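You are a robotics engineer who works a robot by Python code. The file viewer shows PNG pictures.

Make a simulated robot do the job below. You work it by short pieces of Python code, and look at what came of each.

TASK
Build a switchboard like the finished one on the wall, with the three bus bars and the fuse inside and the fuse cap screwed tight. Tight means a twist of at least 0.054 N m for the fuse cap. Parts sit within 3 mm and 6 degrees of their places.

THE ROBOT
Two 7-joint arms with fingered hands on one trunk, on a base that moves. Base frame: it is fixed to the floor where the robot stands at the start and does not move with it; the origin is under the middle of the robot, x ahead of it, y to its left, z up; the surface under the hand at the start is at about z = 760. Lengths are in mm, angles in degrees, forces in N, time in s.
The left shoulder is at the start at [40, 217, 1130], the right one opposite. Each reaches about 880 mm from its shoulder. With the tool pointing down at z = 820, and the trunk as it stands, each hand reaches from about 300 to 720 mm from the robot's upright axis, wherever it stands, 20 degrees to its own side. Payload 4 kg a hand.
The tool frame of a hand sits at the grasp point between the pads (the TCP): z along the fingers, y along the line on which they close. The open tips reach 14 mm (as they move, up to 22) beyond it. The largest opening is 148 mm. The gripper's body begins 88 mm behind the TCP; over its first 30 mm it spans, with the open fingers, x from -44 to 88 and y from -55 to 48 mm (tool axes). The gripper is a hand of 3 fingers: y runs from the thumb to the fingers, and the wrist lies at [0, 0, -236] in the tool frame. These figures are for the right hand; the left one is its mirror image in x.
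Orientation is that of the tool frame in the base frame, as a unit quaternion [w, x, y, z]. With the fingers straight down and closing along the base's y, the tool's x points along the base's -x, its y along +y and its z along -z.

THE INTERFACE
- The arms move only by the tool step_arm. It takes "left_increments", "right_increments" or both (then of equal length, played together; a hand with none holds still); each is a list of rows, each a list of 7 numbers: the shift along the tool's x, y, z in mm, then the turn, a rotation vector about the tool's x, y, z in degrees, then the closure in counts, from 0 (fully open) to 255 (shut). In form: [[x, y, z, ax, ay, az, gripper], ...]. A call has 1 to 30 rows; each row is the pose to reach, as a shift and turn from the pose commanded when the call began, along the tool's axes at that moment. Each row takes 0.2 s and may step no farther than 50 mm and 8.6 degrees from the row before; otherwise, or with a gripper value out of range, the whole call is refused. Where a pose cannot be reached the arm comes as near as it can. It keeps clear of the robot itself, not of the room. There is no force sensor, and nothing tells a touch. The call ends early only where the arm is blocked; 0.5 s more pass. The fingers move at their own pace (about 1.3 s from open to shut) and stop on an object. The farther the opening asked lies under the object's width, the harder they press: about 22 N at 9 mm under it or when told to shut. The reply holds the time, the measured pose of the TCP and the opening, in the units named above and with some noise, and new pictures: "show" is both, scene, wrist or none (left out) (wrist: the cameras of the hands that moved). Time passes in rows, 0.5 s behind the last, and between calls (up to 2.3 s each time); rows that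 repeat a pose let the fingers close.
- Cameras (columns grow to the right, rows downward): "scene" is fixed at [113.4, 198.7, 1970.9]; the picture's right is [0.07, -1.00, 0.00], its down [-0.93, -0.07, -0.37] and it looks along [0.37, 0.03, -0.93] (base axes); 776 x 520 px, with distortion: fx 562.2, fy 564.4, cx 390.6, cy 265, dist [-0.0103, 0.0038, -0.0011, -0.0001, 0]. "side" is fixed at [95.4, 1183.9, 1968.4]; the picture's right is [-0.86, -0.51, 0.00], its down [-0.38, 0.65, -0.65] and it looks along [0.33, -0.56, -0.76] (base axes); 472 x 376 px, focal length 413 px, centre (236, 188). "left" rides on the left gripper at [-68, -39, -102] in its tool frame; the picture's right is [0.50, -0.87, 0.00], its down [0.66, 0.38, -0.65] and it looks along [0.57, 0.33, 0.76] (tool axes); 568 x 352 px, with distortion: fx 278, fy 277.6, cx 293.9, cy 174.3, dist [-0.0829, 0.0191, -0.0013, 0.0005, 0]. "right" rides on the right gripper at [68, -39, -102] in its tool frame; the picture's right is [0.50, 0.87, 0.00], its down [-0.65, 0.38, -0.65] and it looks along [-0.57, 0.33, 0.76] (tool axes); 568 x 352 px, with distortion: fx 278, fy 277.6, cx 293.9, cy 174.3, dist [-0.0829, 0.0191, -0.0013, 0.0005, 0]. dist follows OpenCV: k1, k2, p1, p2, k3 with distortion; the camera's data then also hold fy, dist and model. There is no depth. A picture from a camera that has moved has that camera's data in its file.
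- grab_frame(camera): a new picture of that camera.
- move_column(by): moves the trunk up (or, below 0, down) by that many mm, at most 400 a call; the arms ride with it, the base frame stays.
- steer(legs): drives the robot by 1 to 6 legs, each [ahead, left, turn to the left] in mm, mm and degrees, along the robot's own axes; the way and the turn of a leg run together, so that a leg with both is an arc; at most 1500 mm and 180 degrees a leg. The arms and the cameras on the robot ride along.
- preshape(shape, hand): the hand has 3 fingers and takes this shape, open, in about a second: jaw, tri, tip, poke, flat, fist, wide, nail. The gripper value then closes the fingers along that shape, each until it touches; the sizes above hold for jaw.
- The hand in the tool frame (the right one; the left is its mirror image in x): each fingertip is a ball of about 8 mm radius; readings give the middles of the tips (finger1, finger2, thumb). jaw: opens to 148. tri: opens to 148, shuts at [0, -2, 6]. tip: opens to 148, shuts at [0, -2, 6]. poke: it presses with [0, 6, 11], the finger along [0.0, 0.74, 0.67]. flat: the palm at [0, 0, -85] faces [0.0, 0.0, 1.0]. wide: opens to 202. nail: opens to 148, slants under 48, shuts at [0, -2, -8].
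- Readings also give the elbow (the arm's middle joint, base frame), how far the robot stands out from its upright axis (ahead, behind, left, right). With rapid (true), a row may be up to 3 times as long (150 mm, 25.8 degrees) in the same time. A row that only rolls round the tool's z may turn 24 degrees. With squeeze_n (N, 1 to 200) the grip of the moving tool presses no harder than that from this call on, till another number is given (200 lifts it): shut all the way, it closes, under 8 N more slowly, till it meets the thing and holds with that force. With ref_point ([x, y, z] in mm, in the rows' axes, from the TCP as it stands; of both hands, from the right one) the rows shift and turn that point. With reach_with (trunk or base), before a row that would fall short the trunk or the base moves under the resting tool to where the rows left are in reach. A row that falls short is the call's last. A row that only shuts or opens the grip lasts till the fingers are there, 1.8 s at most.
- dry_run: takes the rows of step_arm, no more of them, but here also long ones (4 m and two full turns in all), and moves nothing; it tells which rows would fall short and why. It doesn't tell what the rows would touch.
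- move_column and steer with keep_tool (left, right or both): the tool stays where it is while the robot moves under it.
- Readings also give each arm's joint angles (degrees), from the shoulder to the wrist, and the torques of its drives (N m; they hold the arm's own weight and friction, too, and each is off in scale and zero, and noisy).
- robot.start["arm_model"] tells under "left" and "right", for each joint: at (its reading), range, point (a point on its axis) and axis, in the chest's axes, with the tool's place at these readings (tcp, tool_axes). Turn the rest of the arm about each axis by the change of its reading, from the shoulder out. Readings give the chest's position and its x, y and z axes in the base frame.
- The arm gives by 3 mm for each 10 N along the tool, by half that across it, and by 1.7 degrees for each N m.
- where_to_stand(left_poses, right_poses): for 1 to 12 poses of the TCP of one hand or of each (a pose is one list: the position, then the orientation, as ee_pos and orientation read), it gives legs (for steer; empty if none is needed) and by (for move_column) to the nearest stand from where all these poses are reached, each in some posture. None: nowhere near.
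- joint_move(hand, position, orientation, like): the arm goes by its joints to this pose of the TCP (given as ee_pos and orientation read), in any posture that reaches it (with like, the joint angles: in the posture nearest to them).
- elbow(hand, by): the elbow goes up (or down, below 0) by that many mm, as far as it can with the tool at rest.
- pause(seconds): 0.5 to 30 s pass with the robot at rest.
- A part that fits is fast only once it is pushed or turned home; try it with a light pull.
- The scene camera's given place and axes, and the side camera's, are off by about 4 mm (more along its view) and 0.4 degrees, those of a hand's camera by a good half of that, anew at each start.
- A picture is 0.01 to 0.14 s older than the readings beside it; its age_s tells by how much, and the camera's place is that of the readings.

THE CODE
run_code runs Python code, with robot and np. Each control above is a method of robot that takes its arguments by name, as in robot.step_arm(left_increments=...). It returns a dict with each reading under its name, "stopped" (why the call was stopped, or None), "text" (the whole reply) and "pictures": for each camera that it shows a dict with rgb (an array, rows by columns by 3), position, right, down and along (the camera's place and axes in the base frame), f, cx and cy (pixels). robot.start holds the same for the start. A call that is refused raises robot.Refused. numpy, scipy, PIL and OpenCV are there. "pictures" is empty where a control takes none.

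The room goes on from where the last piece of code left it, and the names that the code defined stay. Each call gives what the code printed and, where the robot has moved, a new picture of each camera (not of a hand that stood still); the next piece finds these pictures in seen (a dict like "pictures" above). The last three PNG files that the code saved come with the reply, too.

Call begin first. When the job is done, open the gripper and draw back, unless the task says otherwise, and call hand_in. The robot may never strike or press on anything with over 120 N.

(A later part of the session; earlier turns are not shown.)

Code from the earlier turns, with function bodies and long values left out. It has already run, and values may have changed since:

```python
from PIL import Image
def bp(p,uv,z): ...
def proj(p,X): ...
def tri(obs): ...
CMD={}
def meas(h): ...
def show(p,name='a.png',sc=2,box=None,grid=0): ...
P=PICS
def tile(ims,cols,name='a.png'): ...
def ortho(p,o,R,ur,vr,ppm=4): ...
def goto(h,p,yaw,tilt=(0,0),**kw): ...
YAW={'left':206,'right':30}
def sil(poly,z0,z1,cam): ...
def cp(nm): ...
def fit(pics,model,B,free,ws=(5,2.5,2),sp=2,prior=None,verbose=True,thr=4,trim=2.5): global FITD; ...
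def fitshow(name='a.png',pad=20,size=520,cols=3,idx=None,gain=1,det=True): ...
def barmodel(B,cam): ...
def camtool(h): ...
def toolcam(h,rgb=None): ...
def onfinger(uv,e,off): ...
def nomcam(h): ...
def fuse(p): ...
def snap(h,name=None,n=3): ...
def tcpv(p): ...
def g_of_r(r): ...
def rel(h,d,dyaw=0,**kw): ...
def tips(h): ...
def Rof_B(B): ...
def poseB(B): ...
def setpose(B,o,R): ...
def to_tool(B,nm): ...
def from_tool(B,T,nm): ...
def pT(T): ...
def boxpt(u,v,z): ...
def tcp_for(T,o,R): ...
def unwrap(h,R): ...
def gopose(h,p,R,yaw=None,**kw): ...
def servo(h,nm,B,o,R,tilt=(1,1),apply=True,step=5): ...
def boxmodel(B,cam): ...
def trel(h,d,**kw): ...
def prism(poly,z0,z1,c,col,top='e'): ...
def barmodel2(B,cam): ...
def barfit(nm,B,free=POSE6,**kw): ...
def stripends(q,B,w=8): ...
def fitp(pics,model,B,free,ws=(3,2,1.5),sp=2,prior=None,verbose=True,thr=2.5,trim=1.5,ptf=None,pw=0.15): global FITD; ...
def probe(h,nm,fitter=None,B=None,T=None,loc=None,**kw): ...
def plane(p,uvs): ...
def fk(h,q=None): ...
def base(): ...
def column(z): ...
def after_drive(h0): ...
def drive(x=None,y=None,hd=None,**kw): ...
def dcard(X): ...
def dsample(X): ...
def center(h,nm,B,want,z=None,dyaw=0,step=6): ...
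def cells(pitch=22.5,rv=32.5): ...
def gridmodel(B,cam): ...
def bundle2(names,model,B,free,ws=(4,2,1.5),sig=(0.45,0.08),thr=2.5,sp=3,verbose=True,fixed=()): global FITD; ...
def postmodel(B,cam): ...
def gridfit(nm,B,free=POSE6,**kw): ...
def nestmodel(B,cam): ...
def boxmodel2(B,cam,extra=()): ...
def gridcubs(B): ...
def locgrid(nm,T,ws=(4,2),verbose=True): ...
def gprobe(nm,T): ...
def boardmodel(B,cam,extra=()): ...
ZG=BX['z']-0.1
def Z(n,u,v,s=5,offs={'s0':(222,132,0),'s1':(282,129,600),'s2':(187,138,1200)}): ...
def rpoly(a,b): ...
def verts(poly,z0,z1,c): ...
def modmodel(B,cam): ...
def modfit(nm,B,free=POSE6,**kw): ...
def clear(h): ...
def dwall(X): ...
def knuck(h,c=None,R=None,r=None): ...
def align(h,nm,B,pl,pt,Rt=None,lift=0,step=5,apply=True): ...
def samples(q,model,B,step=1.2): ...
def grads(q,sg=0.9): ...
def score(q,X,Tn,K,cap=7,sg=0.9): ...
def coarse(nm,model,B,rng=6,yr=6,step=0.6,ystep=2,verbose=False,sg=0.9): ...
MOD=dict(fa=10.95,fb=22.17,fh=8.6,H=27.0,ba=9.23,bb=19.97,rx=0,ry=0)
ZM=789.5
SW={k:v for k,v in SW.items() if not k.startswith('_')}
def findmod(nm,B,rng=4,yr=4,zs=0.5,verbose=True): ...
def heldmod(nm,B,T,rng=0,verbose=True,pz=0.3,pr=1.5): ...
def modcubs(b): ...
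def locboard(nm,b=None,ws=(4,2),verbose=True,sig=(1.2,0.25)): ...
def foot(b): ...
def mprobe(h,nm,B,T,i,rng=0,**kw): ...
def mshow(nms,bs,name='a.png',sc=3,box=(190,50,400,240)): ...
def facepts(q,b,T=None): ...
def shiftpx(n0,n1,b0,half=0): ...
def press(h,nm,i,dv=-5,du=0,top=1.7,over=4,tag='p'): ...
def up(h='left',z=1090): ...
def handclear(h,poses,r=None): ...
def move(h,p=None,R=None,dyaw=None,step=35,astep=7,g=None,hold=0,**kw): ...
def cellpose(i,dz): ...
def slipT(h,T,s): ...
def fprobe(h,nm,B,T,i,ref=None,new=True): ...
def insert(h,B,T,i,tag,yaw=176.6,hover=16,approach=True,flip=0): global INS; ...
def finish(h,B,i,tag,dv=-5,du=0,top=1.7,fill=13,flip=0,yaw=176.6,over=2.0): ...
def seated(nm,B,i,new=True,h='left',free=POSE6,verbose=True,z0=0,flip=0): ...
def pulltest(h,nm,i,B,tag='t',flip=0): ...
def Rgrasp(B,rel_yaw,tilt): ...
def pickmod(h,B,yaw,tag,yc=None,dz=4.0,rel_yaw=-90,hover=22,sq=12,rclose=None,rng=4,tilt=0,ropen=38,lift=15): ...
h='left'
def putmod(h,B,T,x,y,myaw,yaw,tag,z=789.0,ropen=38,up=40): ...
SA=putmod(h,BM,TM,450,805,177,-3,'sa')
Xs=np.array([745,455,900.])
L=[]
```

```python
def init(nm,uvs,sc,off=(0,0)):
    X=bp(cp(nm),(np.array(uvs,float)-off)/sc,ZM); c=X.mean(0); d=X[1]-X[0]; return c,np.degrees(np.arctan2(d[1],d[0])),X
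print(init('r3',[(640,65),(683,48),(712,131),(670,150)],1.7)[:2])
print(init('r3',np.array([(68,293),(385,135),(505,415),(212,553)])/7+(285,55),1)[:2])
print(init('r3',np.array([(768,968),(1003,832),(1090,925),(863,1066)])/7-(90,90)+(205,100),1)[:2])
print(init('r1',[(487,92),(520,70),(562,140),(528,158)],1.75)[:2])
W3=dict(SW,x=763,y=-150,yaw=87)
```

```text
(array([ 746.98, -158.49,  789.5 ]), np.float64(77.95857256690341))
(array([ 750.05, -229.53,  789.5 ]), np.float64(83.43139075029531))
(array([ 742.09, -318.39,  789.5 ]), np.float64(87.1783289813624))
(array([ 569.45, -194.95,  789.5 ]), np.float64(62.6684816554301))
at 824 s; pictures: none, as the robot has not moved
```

```python
def mfit(nms,B,free=('x','y','yaw','z'),rng=5,yr=12,prior=None,ws=(3,2,1.5)):
    b=coarse(nms[0],modmodel,dict(B,z=ZM,rx=0,ry=0),rng=rng,yr=yr)
    return modfit(nms,b,list(free),ws=ws,prior=prior or dict(z=1.5))
W3=mfit(['r3','r4','r2','r6'],dict(SW,x=747,y=-158.5,yaw=82)); i1=fitshow(None,size=330,cols=4)
RG=mfit(['r3','r4','r5','r6'],dict(MOD,type='reg',n=2,pv=18.,br=3.,bz=8.,x=750,y=-229.5,yaw=83),free=('x','y','yaw','z','pv')); i2=fitshow(None,size=330,cols=4)
FH=mfit(['r3','r4','r2'],dict(MOD,type='fuse',n=1,x=742,y=-318,yaw=-3)); i3=fitshow(None,size=330,cols=4)
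W2=mfit(['r1','r0'],dict(SW,x=569.5,y=-195,yaw=-117)); i4=fitshow(None,size=330,cols=4)
tile([i1,i2,i3,i4],1)
```

```text
fit n [219, 208, 127, 131] med [0.64, 0.51, 0.23, 0.24] x=749.83(0.06) y=-157.57(0.03) yaw=85.73(0.13) z=788.17(0.11)
Traceback (most recent call last):
  File "code118", line 4, in <module>
    W3=mfit(['r3','r4','r2','r6'],dict(SW,x=747,y=-158.5,yaw=82)); i1=fitshow(None,size=330,cols=4)
                                                                      ~~~~~~~^^^^^^^^^^^^^^^^^^^^^^
  File "code15", line 45, in fitshow
    return tile(ims,min(cols,len(ims)),name)
ValueError: unknown file extension:
at 824 s; pictures: none, as the robot has not moved
```

```python
def tile(ims,cols,name='a.png'):
    w=max(i.width for i in ims); hh=max(i.height for i in ims); rows=-(-len(ims)//cols)
    im=Image.new('RGB',(w*cols,hh*rows))
    for k,i in enumerate(ims): im.paste(i,((k%cols)*w,(k//cols)*hh))
    if im.width>1980: im=im.resize((1980,int(im.height*1980/im.width)),Image.LANCZOS)
    if name: im.save(name)
    return im
W3=mfit(['r3','r4','r2','r6'],dict(SW,x=747,y=-158.5,yaw=82)); i1=fitshow(None,size=330,cols=4)
RG=mfit(['r3','r4','r5','r6'],dict(MOD,type='reg',n=2,pv=18.,br=3.,bz=8.,x=750,y=-229.5,yaw=83),free=('x','y','yaw','z','pv')); i2=fitshow(None,size=330,cols=4)
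FH=mfit(['r3','r4','r2'],dict(MOD,type='fuse',n=1,x=742,y=-318,yaw=-3)); i3=fitshow(None,size=330,cols=4)
W2=mfit(['r1','r0'],dict(SW,x=569.5,y=-195,yaw=-117)); i4=fitshow(None,size=330,cols=4)
tile([i1,i2,i3,i4],1)
```

```text
fit n [219, 208, 127, 131] med [0.64, 0.51, 0.23, 0.24] x=749.83(0.06) y=-157.57(0.03) yaw=85.73(0.13) z=788.17(0.11)
fit n [219, 247, 154, 198] med [1.04, 0.17, 0.27, 0.24] x=751.37(0.04) y=-229.24(0.03) yaw=82.33(0.10) z=788.69(0.08) pv=18.22(0.13)
fit n [156, 125, 145] med [0.39, 0.68, 0.19] x=742.19(0.17) y=-318.75(0.23) yaw=-1.67(0.20) z=788.52(0.33)
fit n [181, 128] med [0.35, 0.31] x=568.39(0.06) y=-194.91(0.05) yaw=-116.61(0.20) z=788.56(0.17)
at 824 s; pictures: a.png
```

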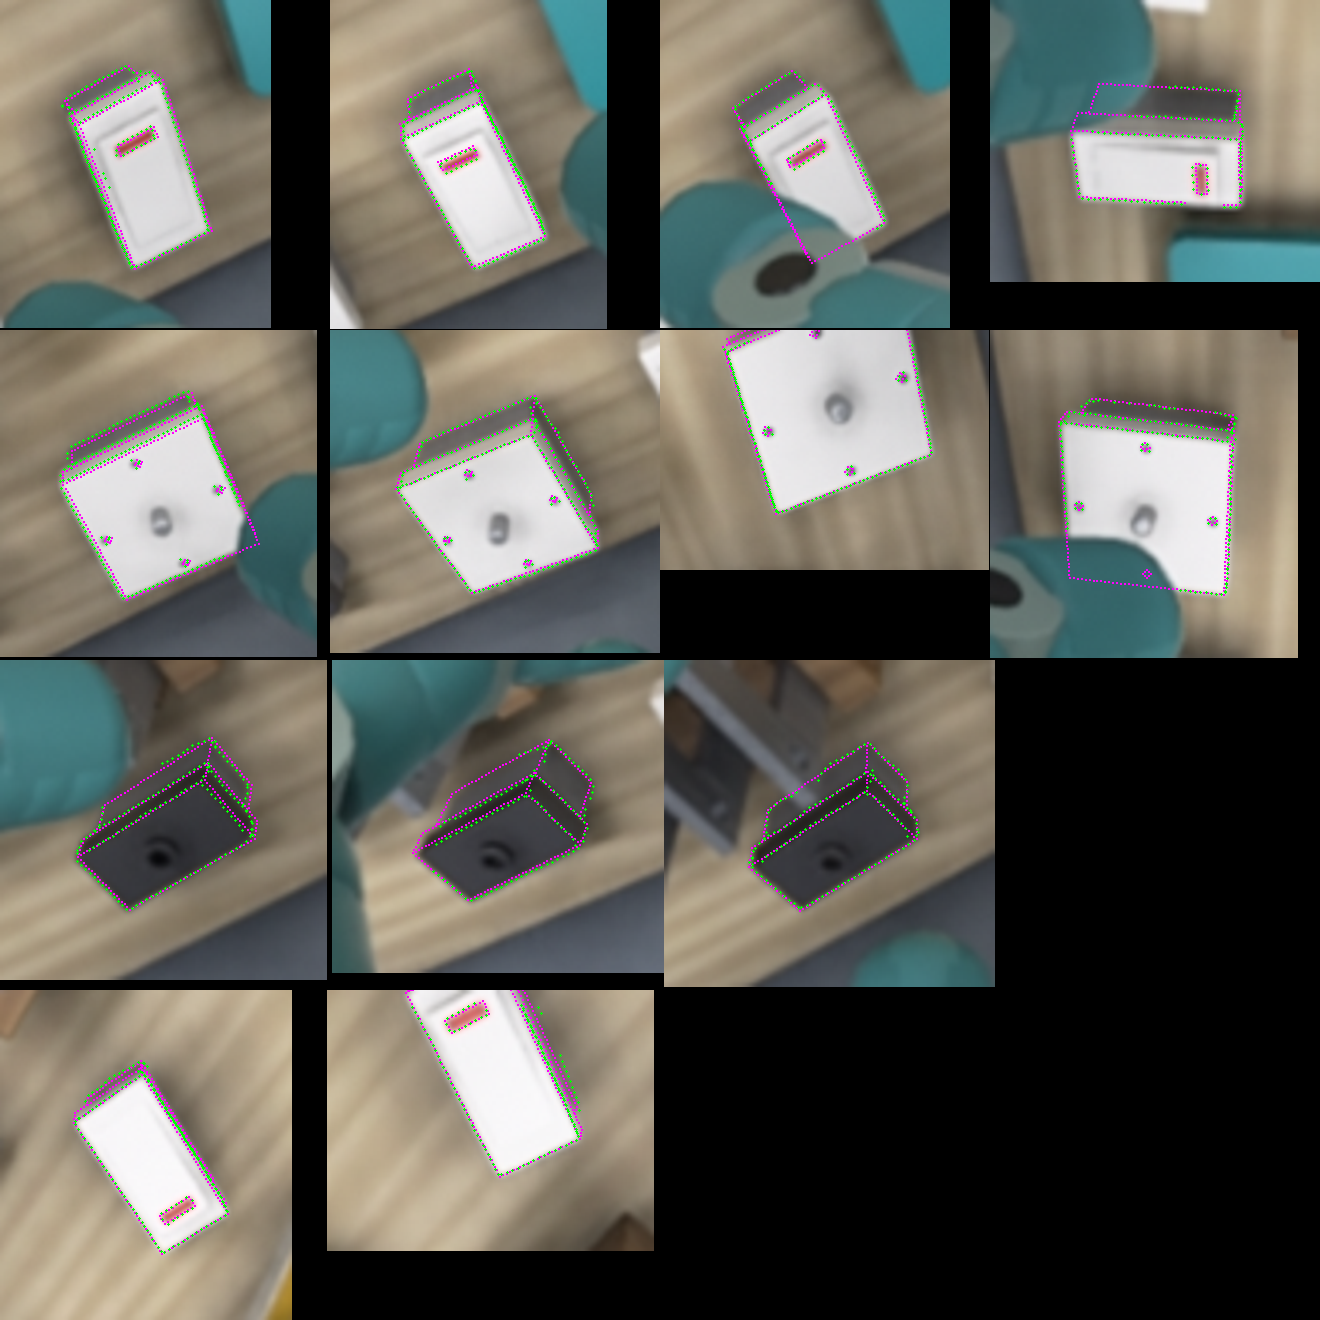

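```python
tile([show(P['r5'],None,4,(170,0,410,260)),show(P['r6'],None,4,(190,0,430,200)),show(P['r2'],None,4,(130,0,370,240)),show(P['r1'],None,4,(200,40,440,280))],2)
```

```text
at 824 s; pictures: none, as the robot has not moved
```

```python
im=tile([show(P['r5'],None,3.5,(170,0,410,260)),show(P['r6'],None,3.5,(190,0,430,200)),show(P['r2'],None,3.5,(130,0,370,240)),show(P['r1'],None,3.5,(200,40,440,280))],2,'c.png'); print(im.size)
import os; print(os.getcwd(), os.path.getsize('c.png'))
```

```text
(1680, 1820)
/workdir/runs/start0 1686425
at 824 s; pictures: c.png
```

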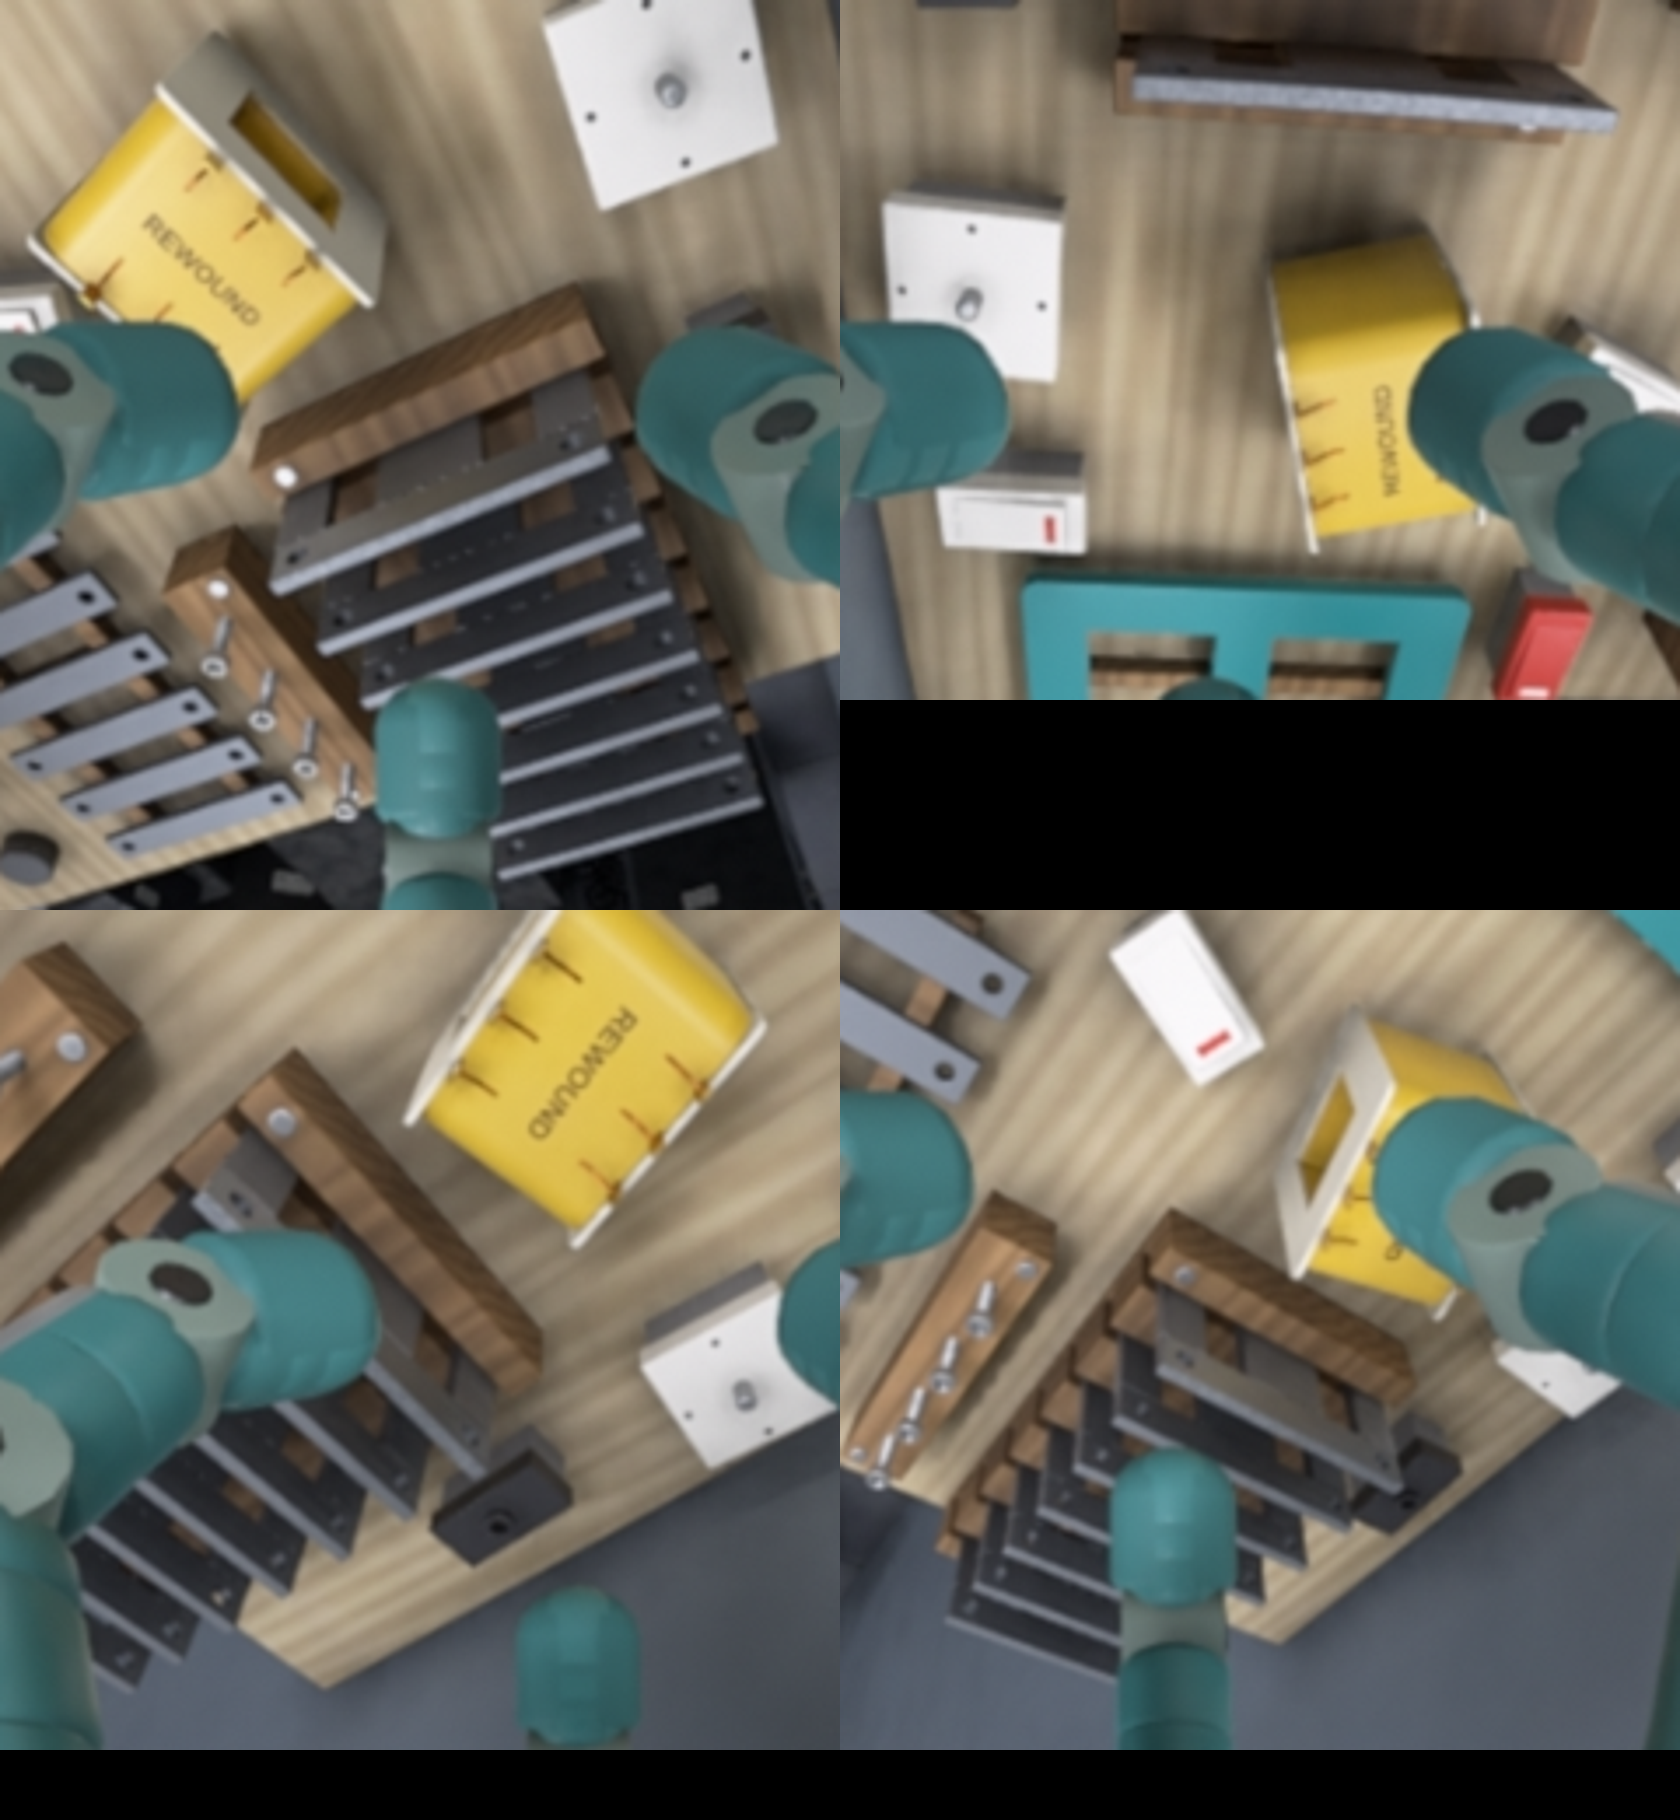

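```python
OFF={'r5':((0,0),(170,0)),'r6':((840,0),(190,0)),'r2':((0,910),(130,0)),'r1':((840,910),(200,40))}
def T4(**kw):
    X,e=tri([(cp(n),(np.array(uv,float)-OFF[n][0])/3.5+OFF[n][1]-0.5) for n,uv in kw.items()]); print(np.round(X,1),e); return X
l1a=T4(r5=(608,455),r6=(1135,88),r2=(482,1472),r1=(1400,1487))
l1b=T4(r5=(274,587),r6=(1614,120),r2=(196,1200),r1=(1160,1367))
l2a=T4(r5=(641,529),r2=(413,1517),r1=(1350,1525))
l7a=T4(r5=(762,802),r2=(135,1688))
bo=[T4(r5=(372,303),r2=(577,1245),r1=(1440,1315)),T4(r5=(160,90),r2=(765,1022),r6=(1314,550)),T4(r5=(30,240),r6=(1482,520),r1=(1392,1085)),T4(r2=(408,1122),r1=(1297,1275))]
rk=[T4(r5=(575,285),r2=(541,1335)),T4(r5=(604,355),r2=(538,1378)),T4(r2=(295,1050),r1=(1172,1208))]
cv=[T4(r6=(1025,590),r2=(1760/1.0,0)) if 0 else None]
```

```text
[ 704.6 -287.2  828.2] [[-1.1, -1.3], [-0.5, -0.1], [0.1, 0.7], [-0.7, 0.5]]
[ 609.2 -282.1  828.1] [[-0.0, 0.1], [0.1, -0.1], [1.2, -0.3], [-0.5, 0.4]]
[ 703.4 -312.9  827. ] [[-0.5, -1.5], [-0.1, -0.1], [-0.5, 1.1]]
[ 695.9 -440.   826.9] [[-0.5, -1.1], [-0.6, 1.0]]
[ 673.9 -228.5  821.2] [[-0.6, -1.3], [0.3, 0.4], [-0.9, 0.7]]
[ 660.9 -169.1  820.1] [[-0.7, -1.1], [-1.1, 0.8], [-0.0, 0.1]]
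[ 616.7 -178.7  820.6] [[0.2, -0.3], [-0.5, 0.7], [-1.1, 0.2]]
[ 628.5 -237.1  822.2] [[0.7, -0.2], [-0.5, 0.3]]
[ 711.  -274.1  760.8] [[-0.1, -0.1], [-0.1, 0.1]]
[ 711.1 -278.4  789.1] [[-2.9, -4.6], [-2.9, 4.0]]
[ 604.3 -266.   762.2] [[0.5, -0.2], [-0.3, 0.2]]
at 824 s; pictures: none, as the robot has not moved
```

```python
goto(h,[590,-210,930],60); clear(h); goto(h,[572,-192,880],153.4); clear(h)
BM,TM=pickmod(h,W2,153.4,'w2')
```

```text
   clearance: card 108 (elbow), wall 117 (cam), sample 342 (elbow) q [66.2, 47.7, -82.3, 91.7, -135.6, 96.3, 22.9]
   clearance: card 50 (elbow), wall 174 (palm), sample 332 (elbow) q [48.7, 46.1, -65.0, 92.8, -149.4, 101.9, 111.6]
   clearance: card 12 (fore), wall 175 (palm), sample 346 (elbow) q [42.7, 41.9, -64.3, 83.4, -150.4, 92.9, 110.9]
fit n [312] med [0.14] x=568.81(0.05) y=-194.86(0.08) yaw=-116.48(0.10) z=788.34(0.15)
   grasp error [-0.16 -0.06  0.76] med 0.19
   clearance: card 1 (fore), wall 176 (palm), sample 353 (elbow) q [41.2, 40.2, -64.0, 79.8, -150.5, 90.0, 110.4]
  w 34.2 tips [[-28.1, 13.1, 6.6], [26.0, 12.0, 5.5], [-0.4, -17.1, 4.2]] r [31.   28.64 17.1 ] tcp-cmd [-0.94 -0.74  1.77]
   in tool: o [-1.35 -0.28  1.76] rot [ 0.39  4.48 88.32]
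fit n [254] med [0.11] x=570.84(0.04) y=-188.02(0.07) z=806.01(0.12) yaw=-118.43(0.10) rx=0.83(0.12) ry=3.73(0.16)
   in tool: o [-1.65 -1.19  1.53] rot [ 0.87  3.7  88.05]
at 842 s; pictures: scene, left, side, a.png
```

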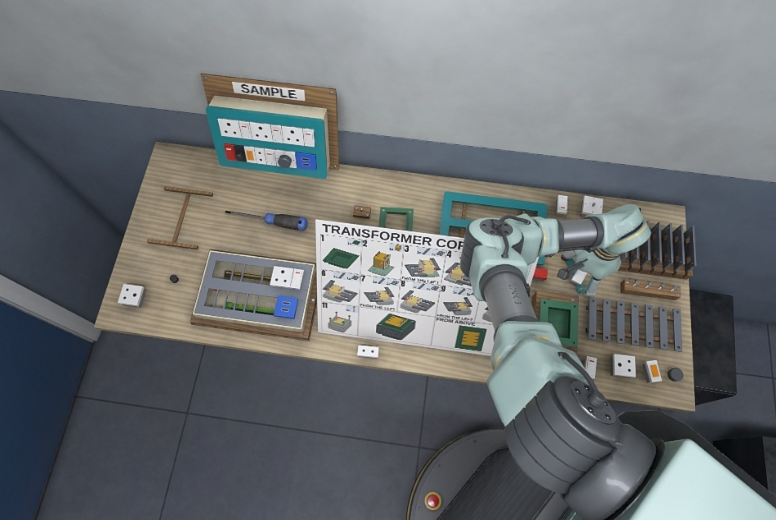

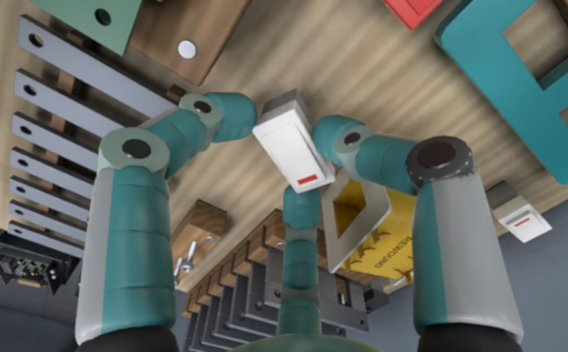

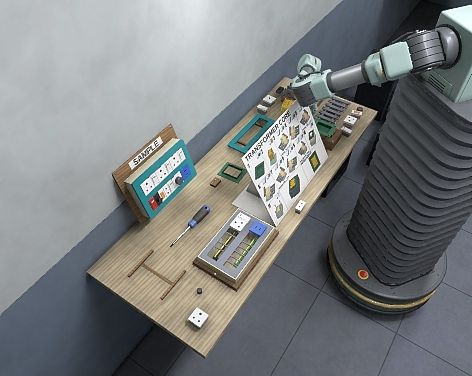

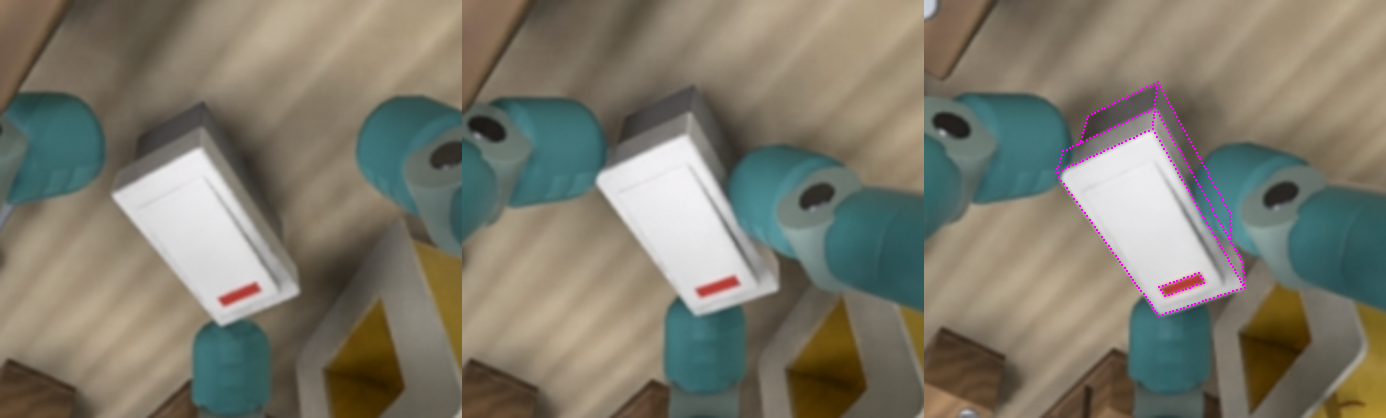

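```python
def armclear(h):
    k=fk(h); c,R=meas(h); k=k+(c-k[7])*np.array([0,0,0,.3,.7,1,1,1])[:,None]; t=np.linspace(0,1,15)[:,None]
    parts=[(k[1]+t*(k[3]-k[1]),55),(k[3:4],80),(k[3]+t*(k[5]-k[3]),45),(k[5:7],50)]
    return min(f(X).min()-r for f in (dcard,dsample) for X,r in parts)
def guard(h,need):
    a=armclear(h)
    if a<need: raise RuntimeError('arm only %.0f mm from card/sample'%a)
rel(h,[0,0,60],step=20); clear(h); print('tcp-cmd',meas(h)[0]-CMD[h][0])
goto(h,[560,-180,960],165); goto(h,[530,-140,1110],176.6); clear(h)
def to_box(hd=-20,x=44,y=400,z=1160):
    assert CMD['left'][0][2]>1085
    drive(x,y,hd); clear('left'); print(CMD['left'][0],YAW['left'])
    if CMD['left'][0][1]<470: move('left',[CMD['left'][0][0],540,CMD['left'][0][2]])
    column(z); clear('left')
to_box(); snap(h,'x'); BM,TM=heldmod('x',BM,TM,rng=2)
```

```text
clearance: card 45 (elbow), wall 175 (palm), sample 334 (elbow) q [47.1, 45.6, -64.8, 91.3, -149.8, 100.0, 111.6]
tcp-cmd [-0.43 -0.56 -0.03]
   clearance: card 141 (palm), wall 218 (palm), sample 321 (elbow) q [69.4, 60.0, -58.8, 119.3, -142.9, 134.9, 130.0]
base [ 32.3 395.3 -18.9] edge gap 317.0948
   clearance: card 203 (palm), wall 263 (palm), sample 238 (palm) q [69.1, 60.2, -58.3, 119.4, -142.7, 134.7, 130.5]
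[ 528.1  561.7 1111.3] 195.87036042350192
   clearance: card 140 (palm), wall 265 (palm), sample 187 (palm) q [69.2, 60.2, -58.2, 119.3, -142.8, 134.9, 130.3]
fit n [247] med [0.17] x=525.37(0.08) y=561.78(0.04) z=942.08(0.14) yaw=-76.26(0.10) rx=0.07(0.14) ry=1.15(0.14)
   in tool: o [-1.41 -2.7   1.72] rot [ 0.31  1.53 87.81]
at 854 s; pictures: scene, right, left, side
```

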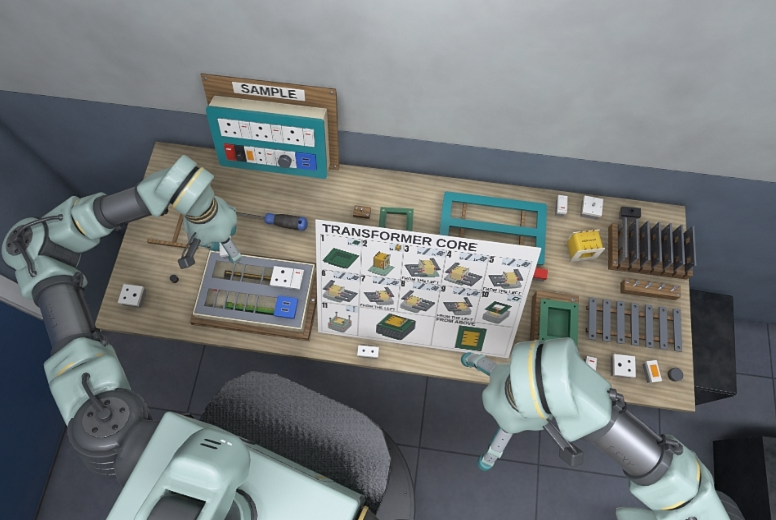

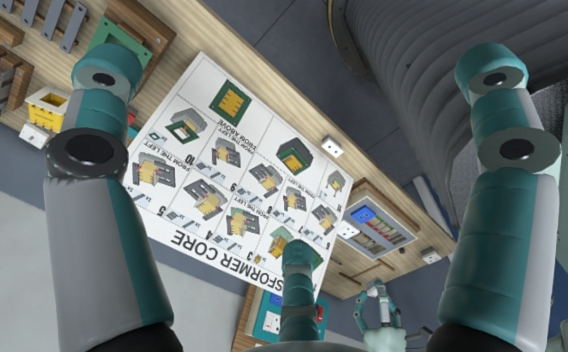

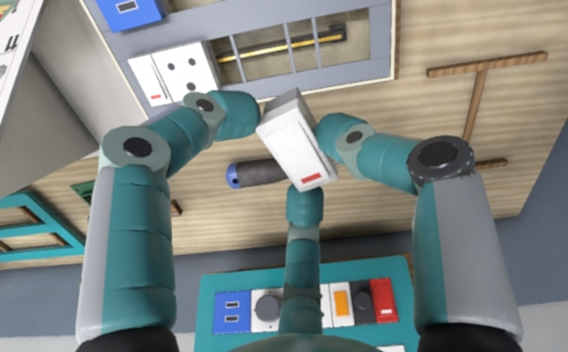

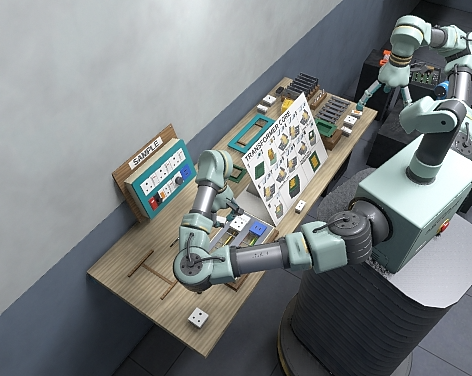

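```python
tips(h)
goto(h,[450,700,900],176.6); clear(h)
W2=putmod(h,BM,TM,432,716,-93.4,176.6,'w2',up=2)
BM,TM=pickmod(h,W2,176.6,'w2',yc=9,rclose=9,sq=10)
```

```text
w 33.6 tips [[-28.1, 9.7, 4.8], [26.2, 8.7, 6.3], [0.5, -19.2, 5.3]] r [29.73 27.61 19.21] tcp-cmd [ 0.9 -1.3 -0.8]
   clearance: card 281 (palm), wall 351 (palm), sample 259 (palm) q [47.9, 90.8, -54.1, 131.9, -125.7, 102.4, 115.2]
   clearance: card 289 (palm), wall 368 (palm), sample 255 (palm) q [36.7, 90.4, -65.3, 128.2, -129.7, 78.5, 126.8]
   held at [432.  715.9 796.1] rx 0.4 ry 0.2
   servo: err (box axes) [0.1  0.02 5.13] rot to go [-0.36 -0.19 -0.76]
fit n [332] med [0.21] x=432.04(0.07) y=715.99(0.05) yaw=-94.61(0.10) z=789.44(0.14)
   clearance: card 299 (palm), wall 367 (palm), sample 257 (palm) q [37.2, 92.4, -63.9, 129.1, -129.2, 80.7, 121.6]
fit n [320] med [0.29] x=432.00(0.08) y=716.20(0.07) yaw=-94.77(0.11) z=788.62(0.16)
   grasp error [ 0.1  -0.57 -1.1 ] med 0.31
   clearance: card 297 (palm), wall 368 (palm), sample 256 (palm) q [35.1, 90.5, -65.6, 127.4, -131.4, 77.9, 123.5]
  w 26.0 tips [[-28.1, 14.5, 4.7], [28.0, 15.0, 4.5], [-0.3, -6.8, 4.4]] r [31.62 31.76  6.81] tcp-cmd [ 0.57 -0.34 -1.39]
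   in tool: o [ 0.83 11.62  0.39] rot [ 0.05  4.58 90.65]
fit n [198] med [0.15] x=432.18(0.08) y=713.24(0.08) z=804.07(0.17) yaw=-94.83(0.13) rx=0.17(0.18) ry=4.83(0.16)
   in tool: o [ 0.6  11.81  0.2 ] rot [ 0.33  4.82 90.09]
at 873 s; pictures: scene, left, side, a.png
```

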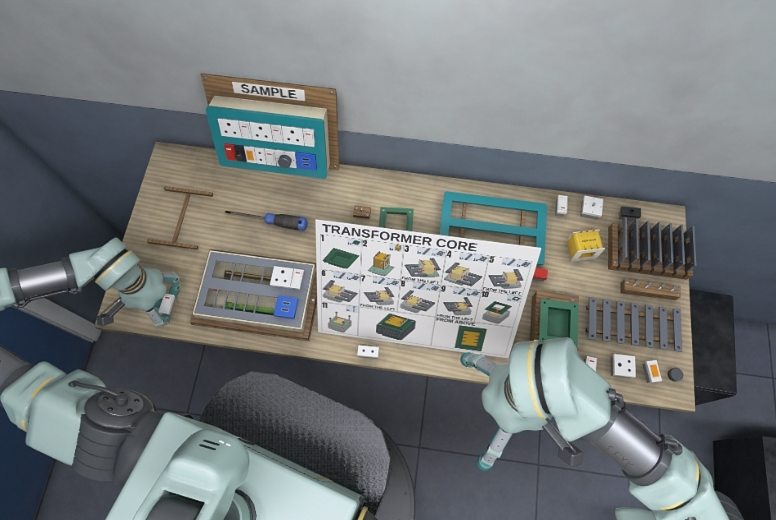

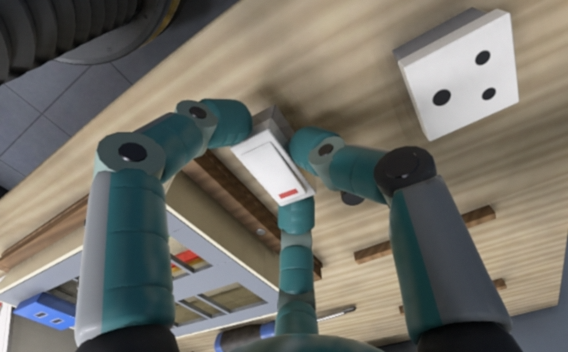

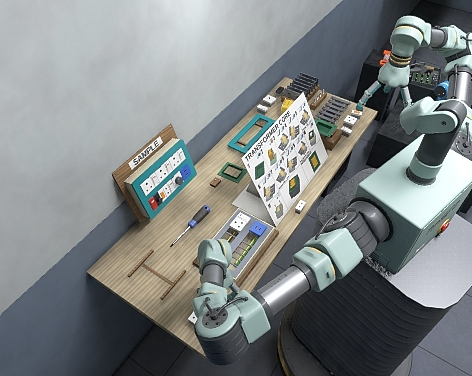

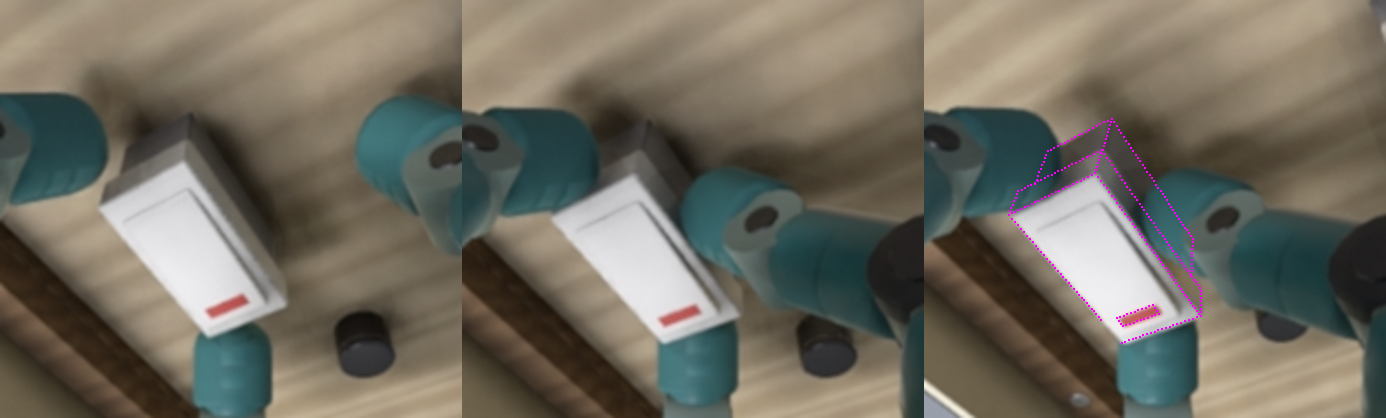

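```python
rel(h,[0,0,80],step=25); move(h,[510,560,900]); 
ok=insert(h,BM,TM,3,'i3'); print(ok)
```

```text
clearance: card 96 (palm), wall 274 (palm), sample 169 (palm) q [52.5, 54.5, -56.0, 119.3, -146.5, 119.9, 121.5]
fit n [191] med [0.24] x=513.72(0.07) y=502.76(0.07) z=848.52(0.12) yaw=-93.44(0.13) rx=-0.30(0.16) ry=-0.99(0.18)
   in tool: o [ 0.63 11.19  0.05] rot [-0.    3.81 89.96]
i3a vis-cmd [ 0.31  1.43 -1.34] foot [ 0.17  1.3  14.76] yaw -0.1 rx -0.3 ry -1.0 slip px [0. 0.] cc 1.00
   servo: err (box axes) [-0.32  1.47 10.25] rot to go [0.35 1.03 0.09]
i3b vis-cmd [ 0.47  1.74 -1.32] foot [0.19 0.16 4.54] yaw -0.1 rx -0.2 ry -0.1 slip px [ 0.   -0.08] cc 0.80
i3c vis-cmd [ 0.48  1.47 -0.96] foot [ 0.01 -0.31  1.86] yaw -0.1 rx -0.1 ry -0.1 slip px [-0.09 -0.17] cc 0.74
i3c vis-cmd [ 0.53  1.23 -0.64] foot [ 0.04 -0.42  1.89] yaw -0.1 rx -0.1 ry -0.1 slip px [-0.16 -0.33] cc 0.74
i3c vis-cmd [ 1.15  1.34 -0.74] foot [ 0.61 -0.01  1.47] yaw -0.1 rx -0.1 ry -0.1 slip px [-0.25 -0.42] cc 0.72
i3d0 vis-cmd [ 1.31  1.45 -0.95] foot [ 0.52  0.15 -1.22] yaw -0.1 rx -0.1 ry -0.1 slip px [-0.33 -0.25] cc 0.75
i3d1 vis-cmd [ 0.96  1.34 -0.29] foot [-0.24 -0.   -2.57] yaw -0.1 rx -0.2 ry -0.1 slip px [-0.08 -0.25] cc 0.80
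i3d2 vis-cmd [ 1.38  1.31 -0.5 ] foot [ 0.46 -0.06 -6.77] yaw -0.2 rx -0.2 ry -0.1 slip px [-0.33 -0.16] cc 0.81
i3d3 vis-cmd [ 0.71  1.15 -0.06] foot [ -0.46  -0.31 -10.33] yaw -0.2 rx -0.2 ry -0.2 slip px [-0.5  -0.33] cc 0.77
i3d4 vis-cmd [ 1.02  1.01 -0.15] foot [  0.12  -0.34 -12.42] yaw -0.2 rx -0.2 ry -0.1 slip px [-0.58 -0.41] cc 0.77
True
at 891 s; pictures: scene, left, side, a.png
```

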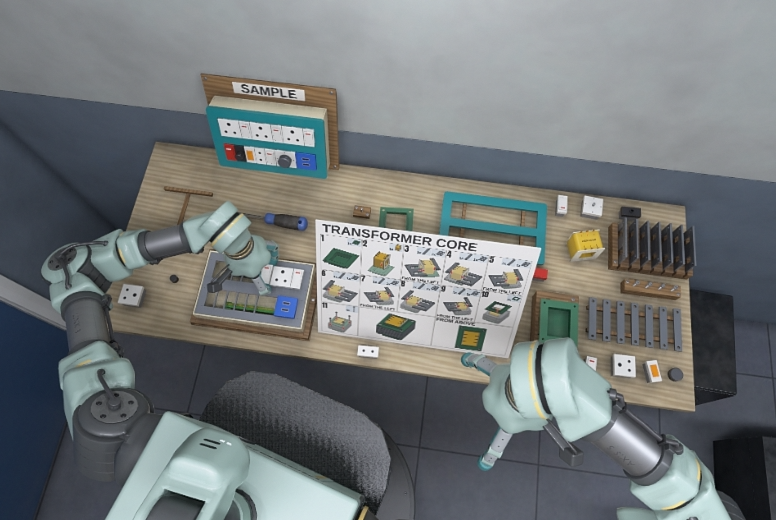

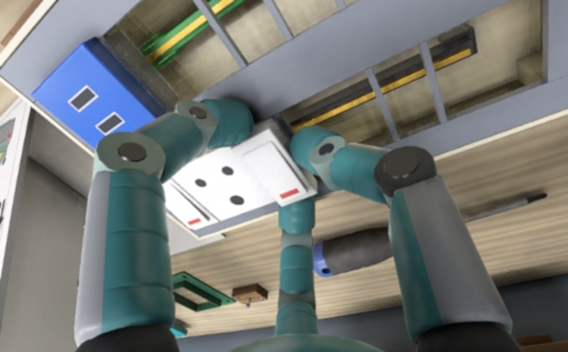

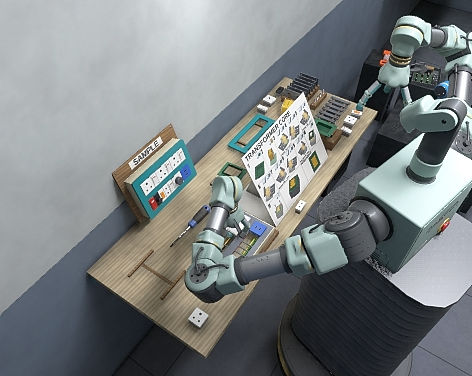

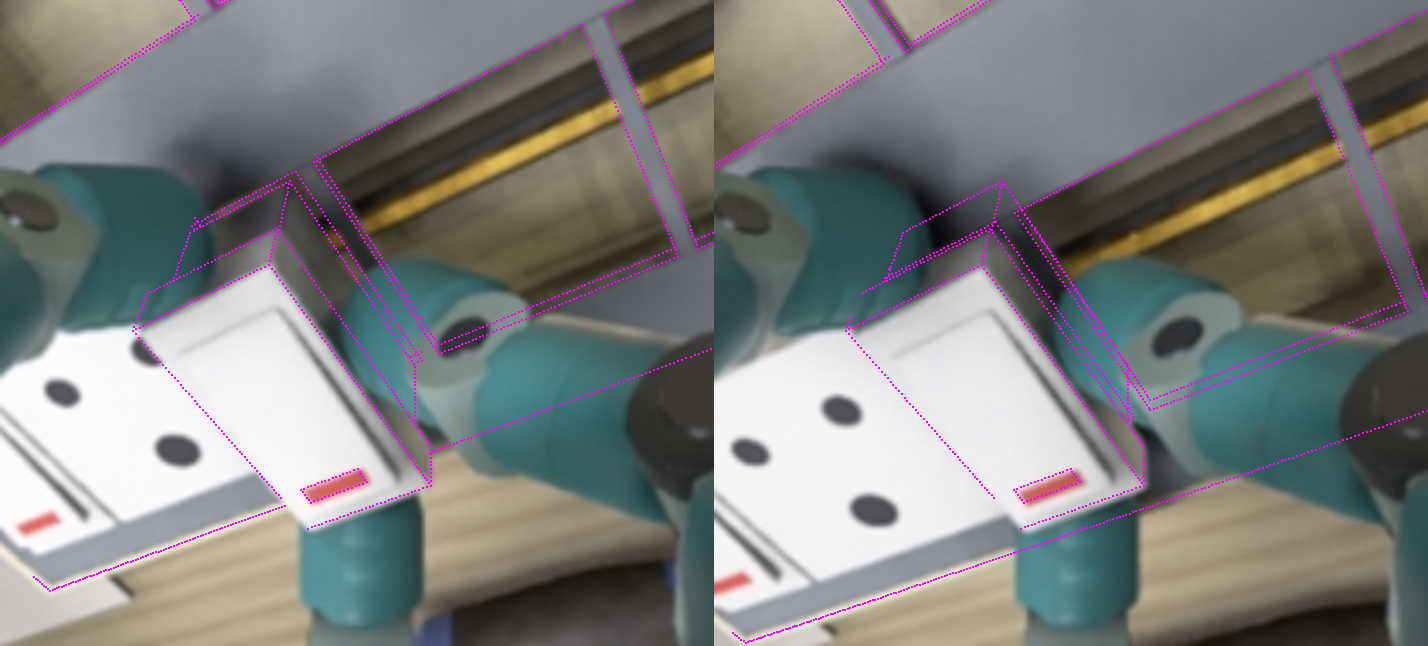

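```python
finish(h,INS['B'],3,'i3',dv=-5,top=1.7,fill=13,over=3); pulltest(h,'i3f',3,INS['B'])
```

```text
i3e cell 3 offset [ 0.21 -0.06  0.51] yaw 0.5 rx 0.0 ry 2.6 med 0.14 n 179
   press: hover 2.89 pressed at 0.32 (asked -4.0) tips z [4.8, 5.1, 6.4]
i3f cell 3 offset [0.12 0.19 0.7 ] yaw 0.4 rx -0.2 ry 2.7 med 0.14 n 180
   pull: module moved against the grid by [-0.01  0.06 -0.02]  box rose by -0.1
at 927 s; pictures: scene, left, side, b.png
```

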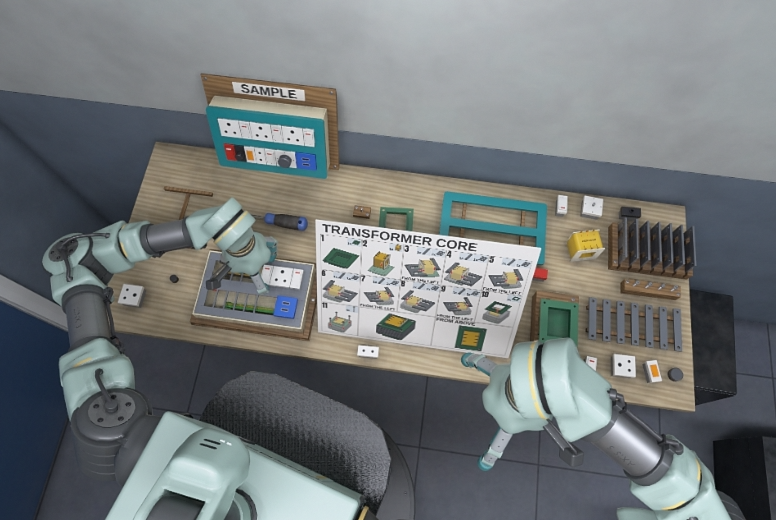

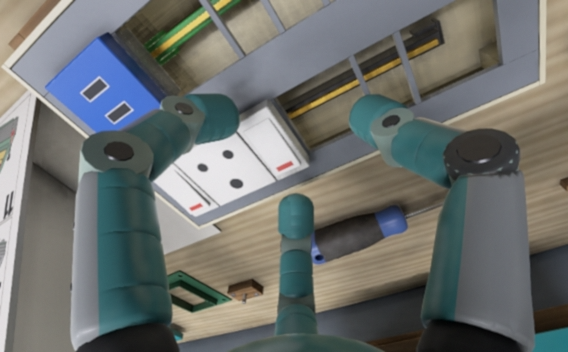

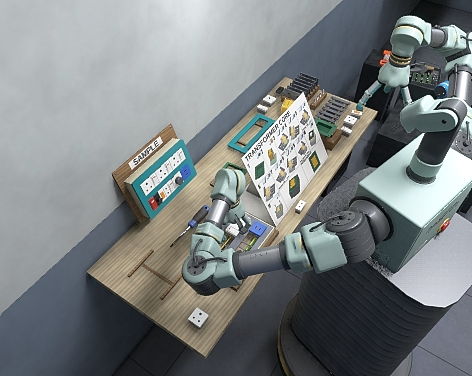

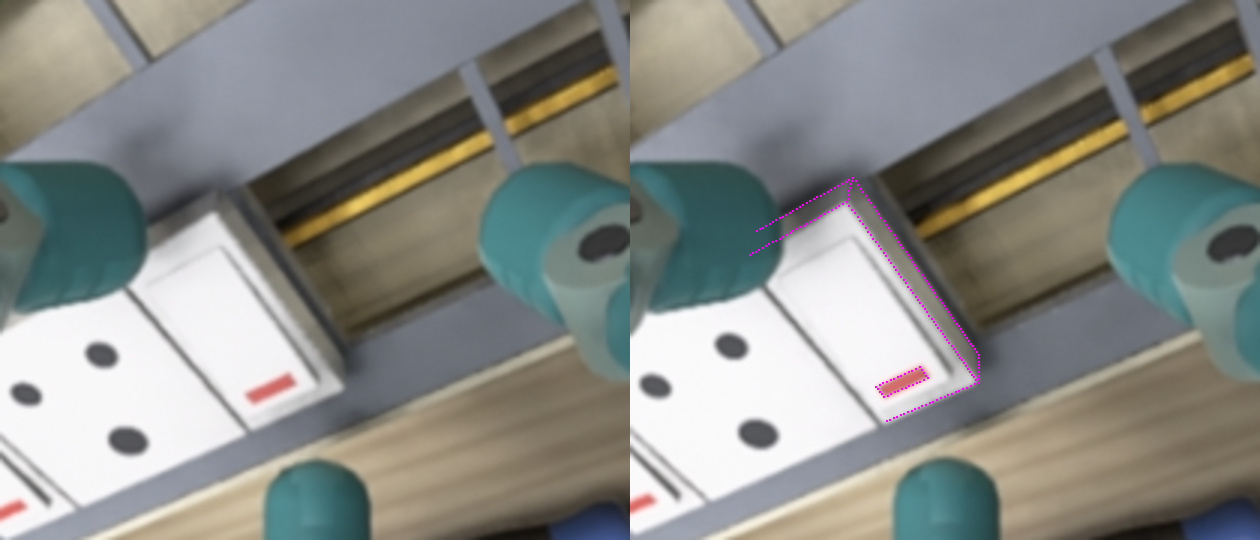

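```python
for n in ('t0','t1'): print(n,tcpv(n)[0]-P[n]['cmd'][0],tcpv(n)[0][2]-ZG,{k:P[n][k] for k in P[n] if 'tip' in k},P[n]['dx'])
tile([show(P[n],None,4,(190,40,400,220)) for n in ('t0','t1')],2)
```

```text
t0 [ 1.96 -2.77 -1.2 ] 14.9147087688184 {'tips': [[-27.2, 13.9, 5.0], [28.9, 14.8, 5.9], [1.2, -27.4, 4.2]]} [ 0.76 -1.05  0.12 -0.12  0.01 -0.14]
t1 [ 1.86 -1.52 -1.59] 18.029976773982412 {'tips': [[-27.2, 13.9, 5.0], [28.9, 14.8, 5.9], [1.2, -27.4, 4.2]]} [ 0.98 -0.46  0.25 -0.12  0.02 -0.16]
at 927 s; pictures: a.png
```

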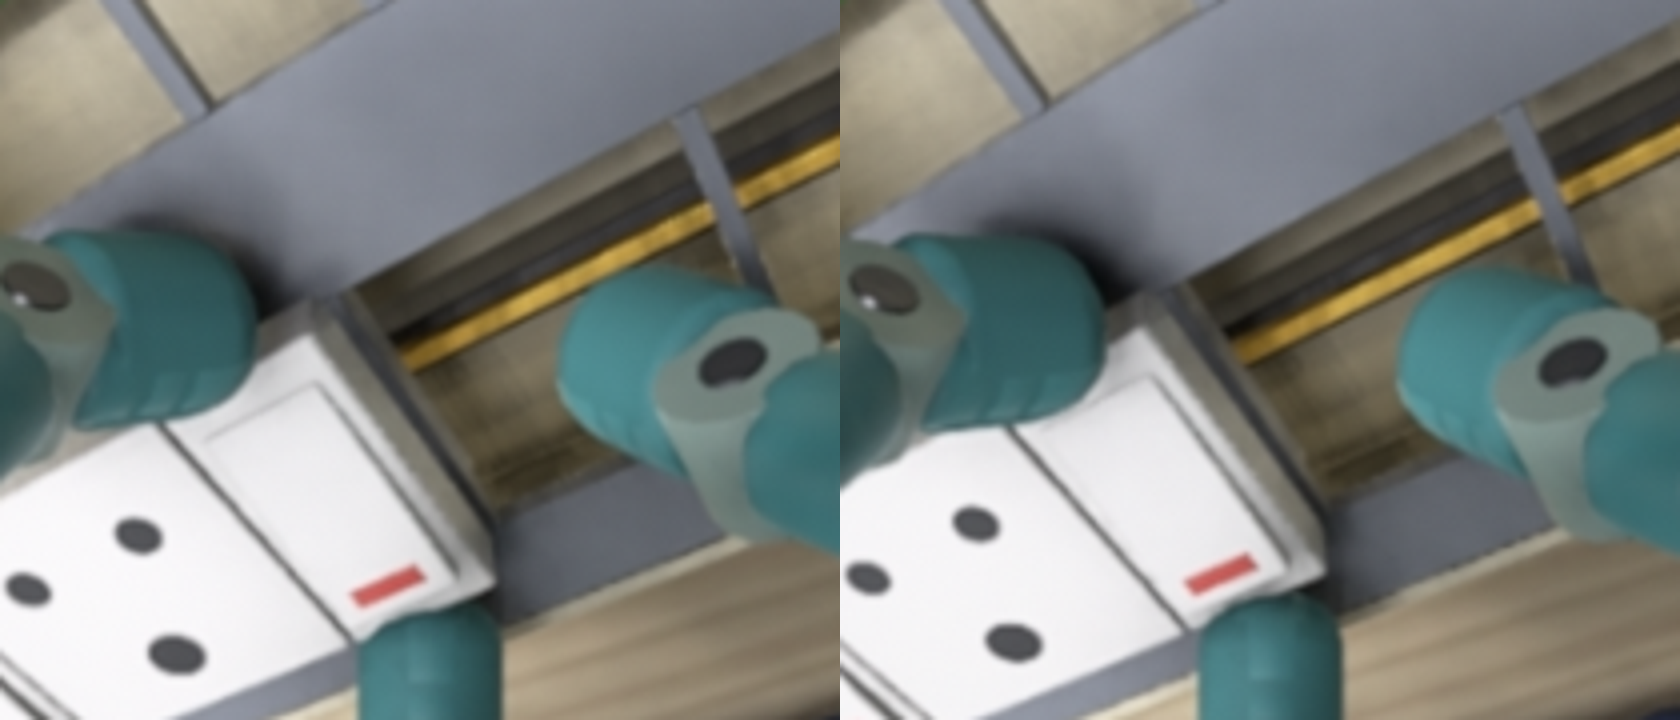

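```python
rel(h,[0,10,60],step=25); goto(h,[470,720,900],120); goto(h,[451,804,850],86.8); clear(h)
BM,TM=pickmod(h,SA,86.8,'sa')
```

```text
clearance: card 379 (palm), wall 345 (cam), sample 276 (palm) q [47.6, 101.5, -70.3, 119.5, -116.8, 79.2, 13.6]
   clearance: card 379 (palm), wall 348 (cam), sample 273 (palm) q [45.2, 99.4, -74.7, 117.7, -118.3, 72.1, 17.3]
fit n [465] med [0.28] x=450.59(0.04) y=805.34(0.05) yaw=176.30(0.09) z=788.53(0.11)
   grasp error [-0.06  0.61 -0.88] med 0.42
   clearance: card 378 (palm), wall 349 (cam), sample 272 (palm) q [43.8, 97.5, -76.8, 115.9, -118.6, 68.0, 18.5]
  w 48.9 tips [[-27.1, 15.3, 5.6], [27.1, 16.0, 4.7], [0.0, -28.5, 4.4]] r [31.12 31.47 28.5 ] tcp-cmd [-0.57 -0.5  -2.09]
   in tool: o [ 0.71 -1.15 -0.06] rot [-1.11  1.1  89.88]
fit n [386] med [0.38] x=449.42(0.04) y=805.52(0.06) z=804.92(0.09) yaw=176.91(0.09) rx=-0.80(0.10) ry=1.80(0.17)
   in tool: o [ 0.51 -1.09 -0.54] rot [-1.28  1.78 90.33]
at 942 s; pictures: scene, left, side, a.png
```

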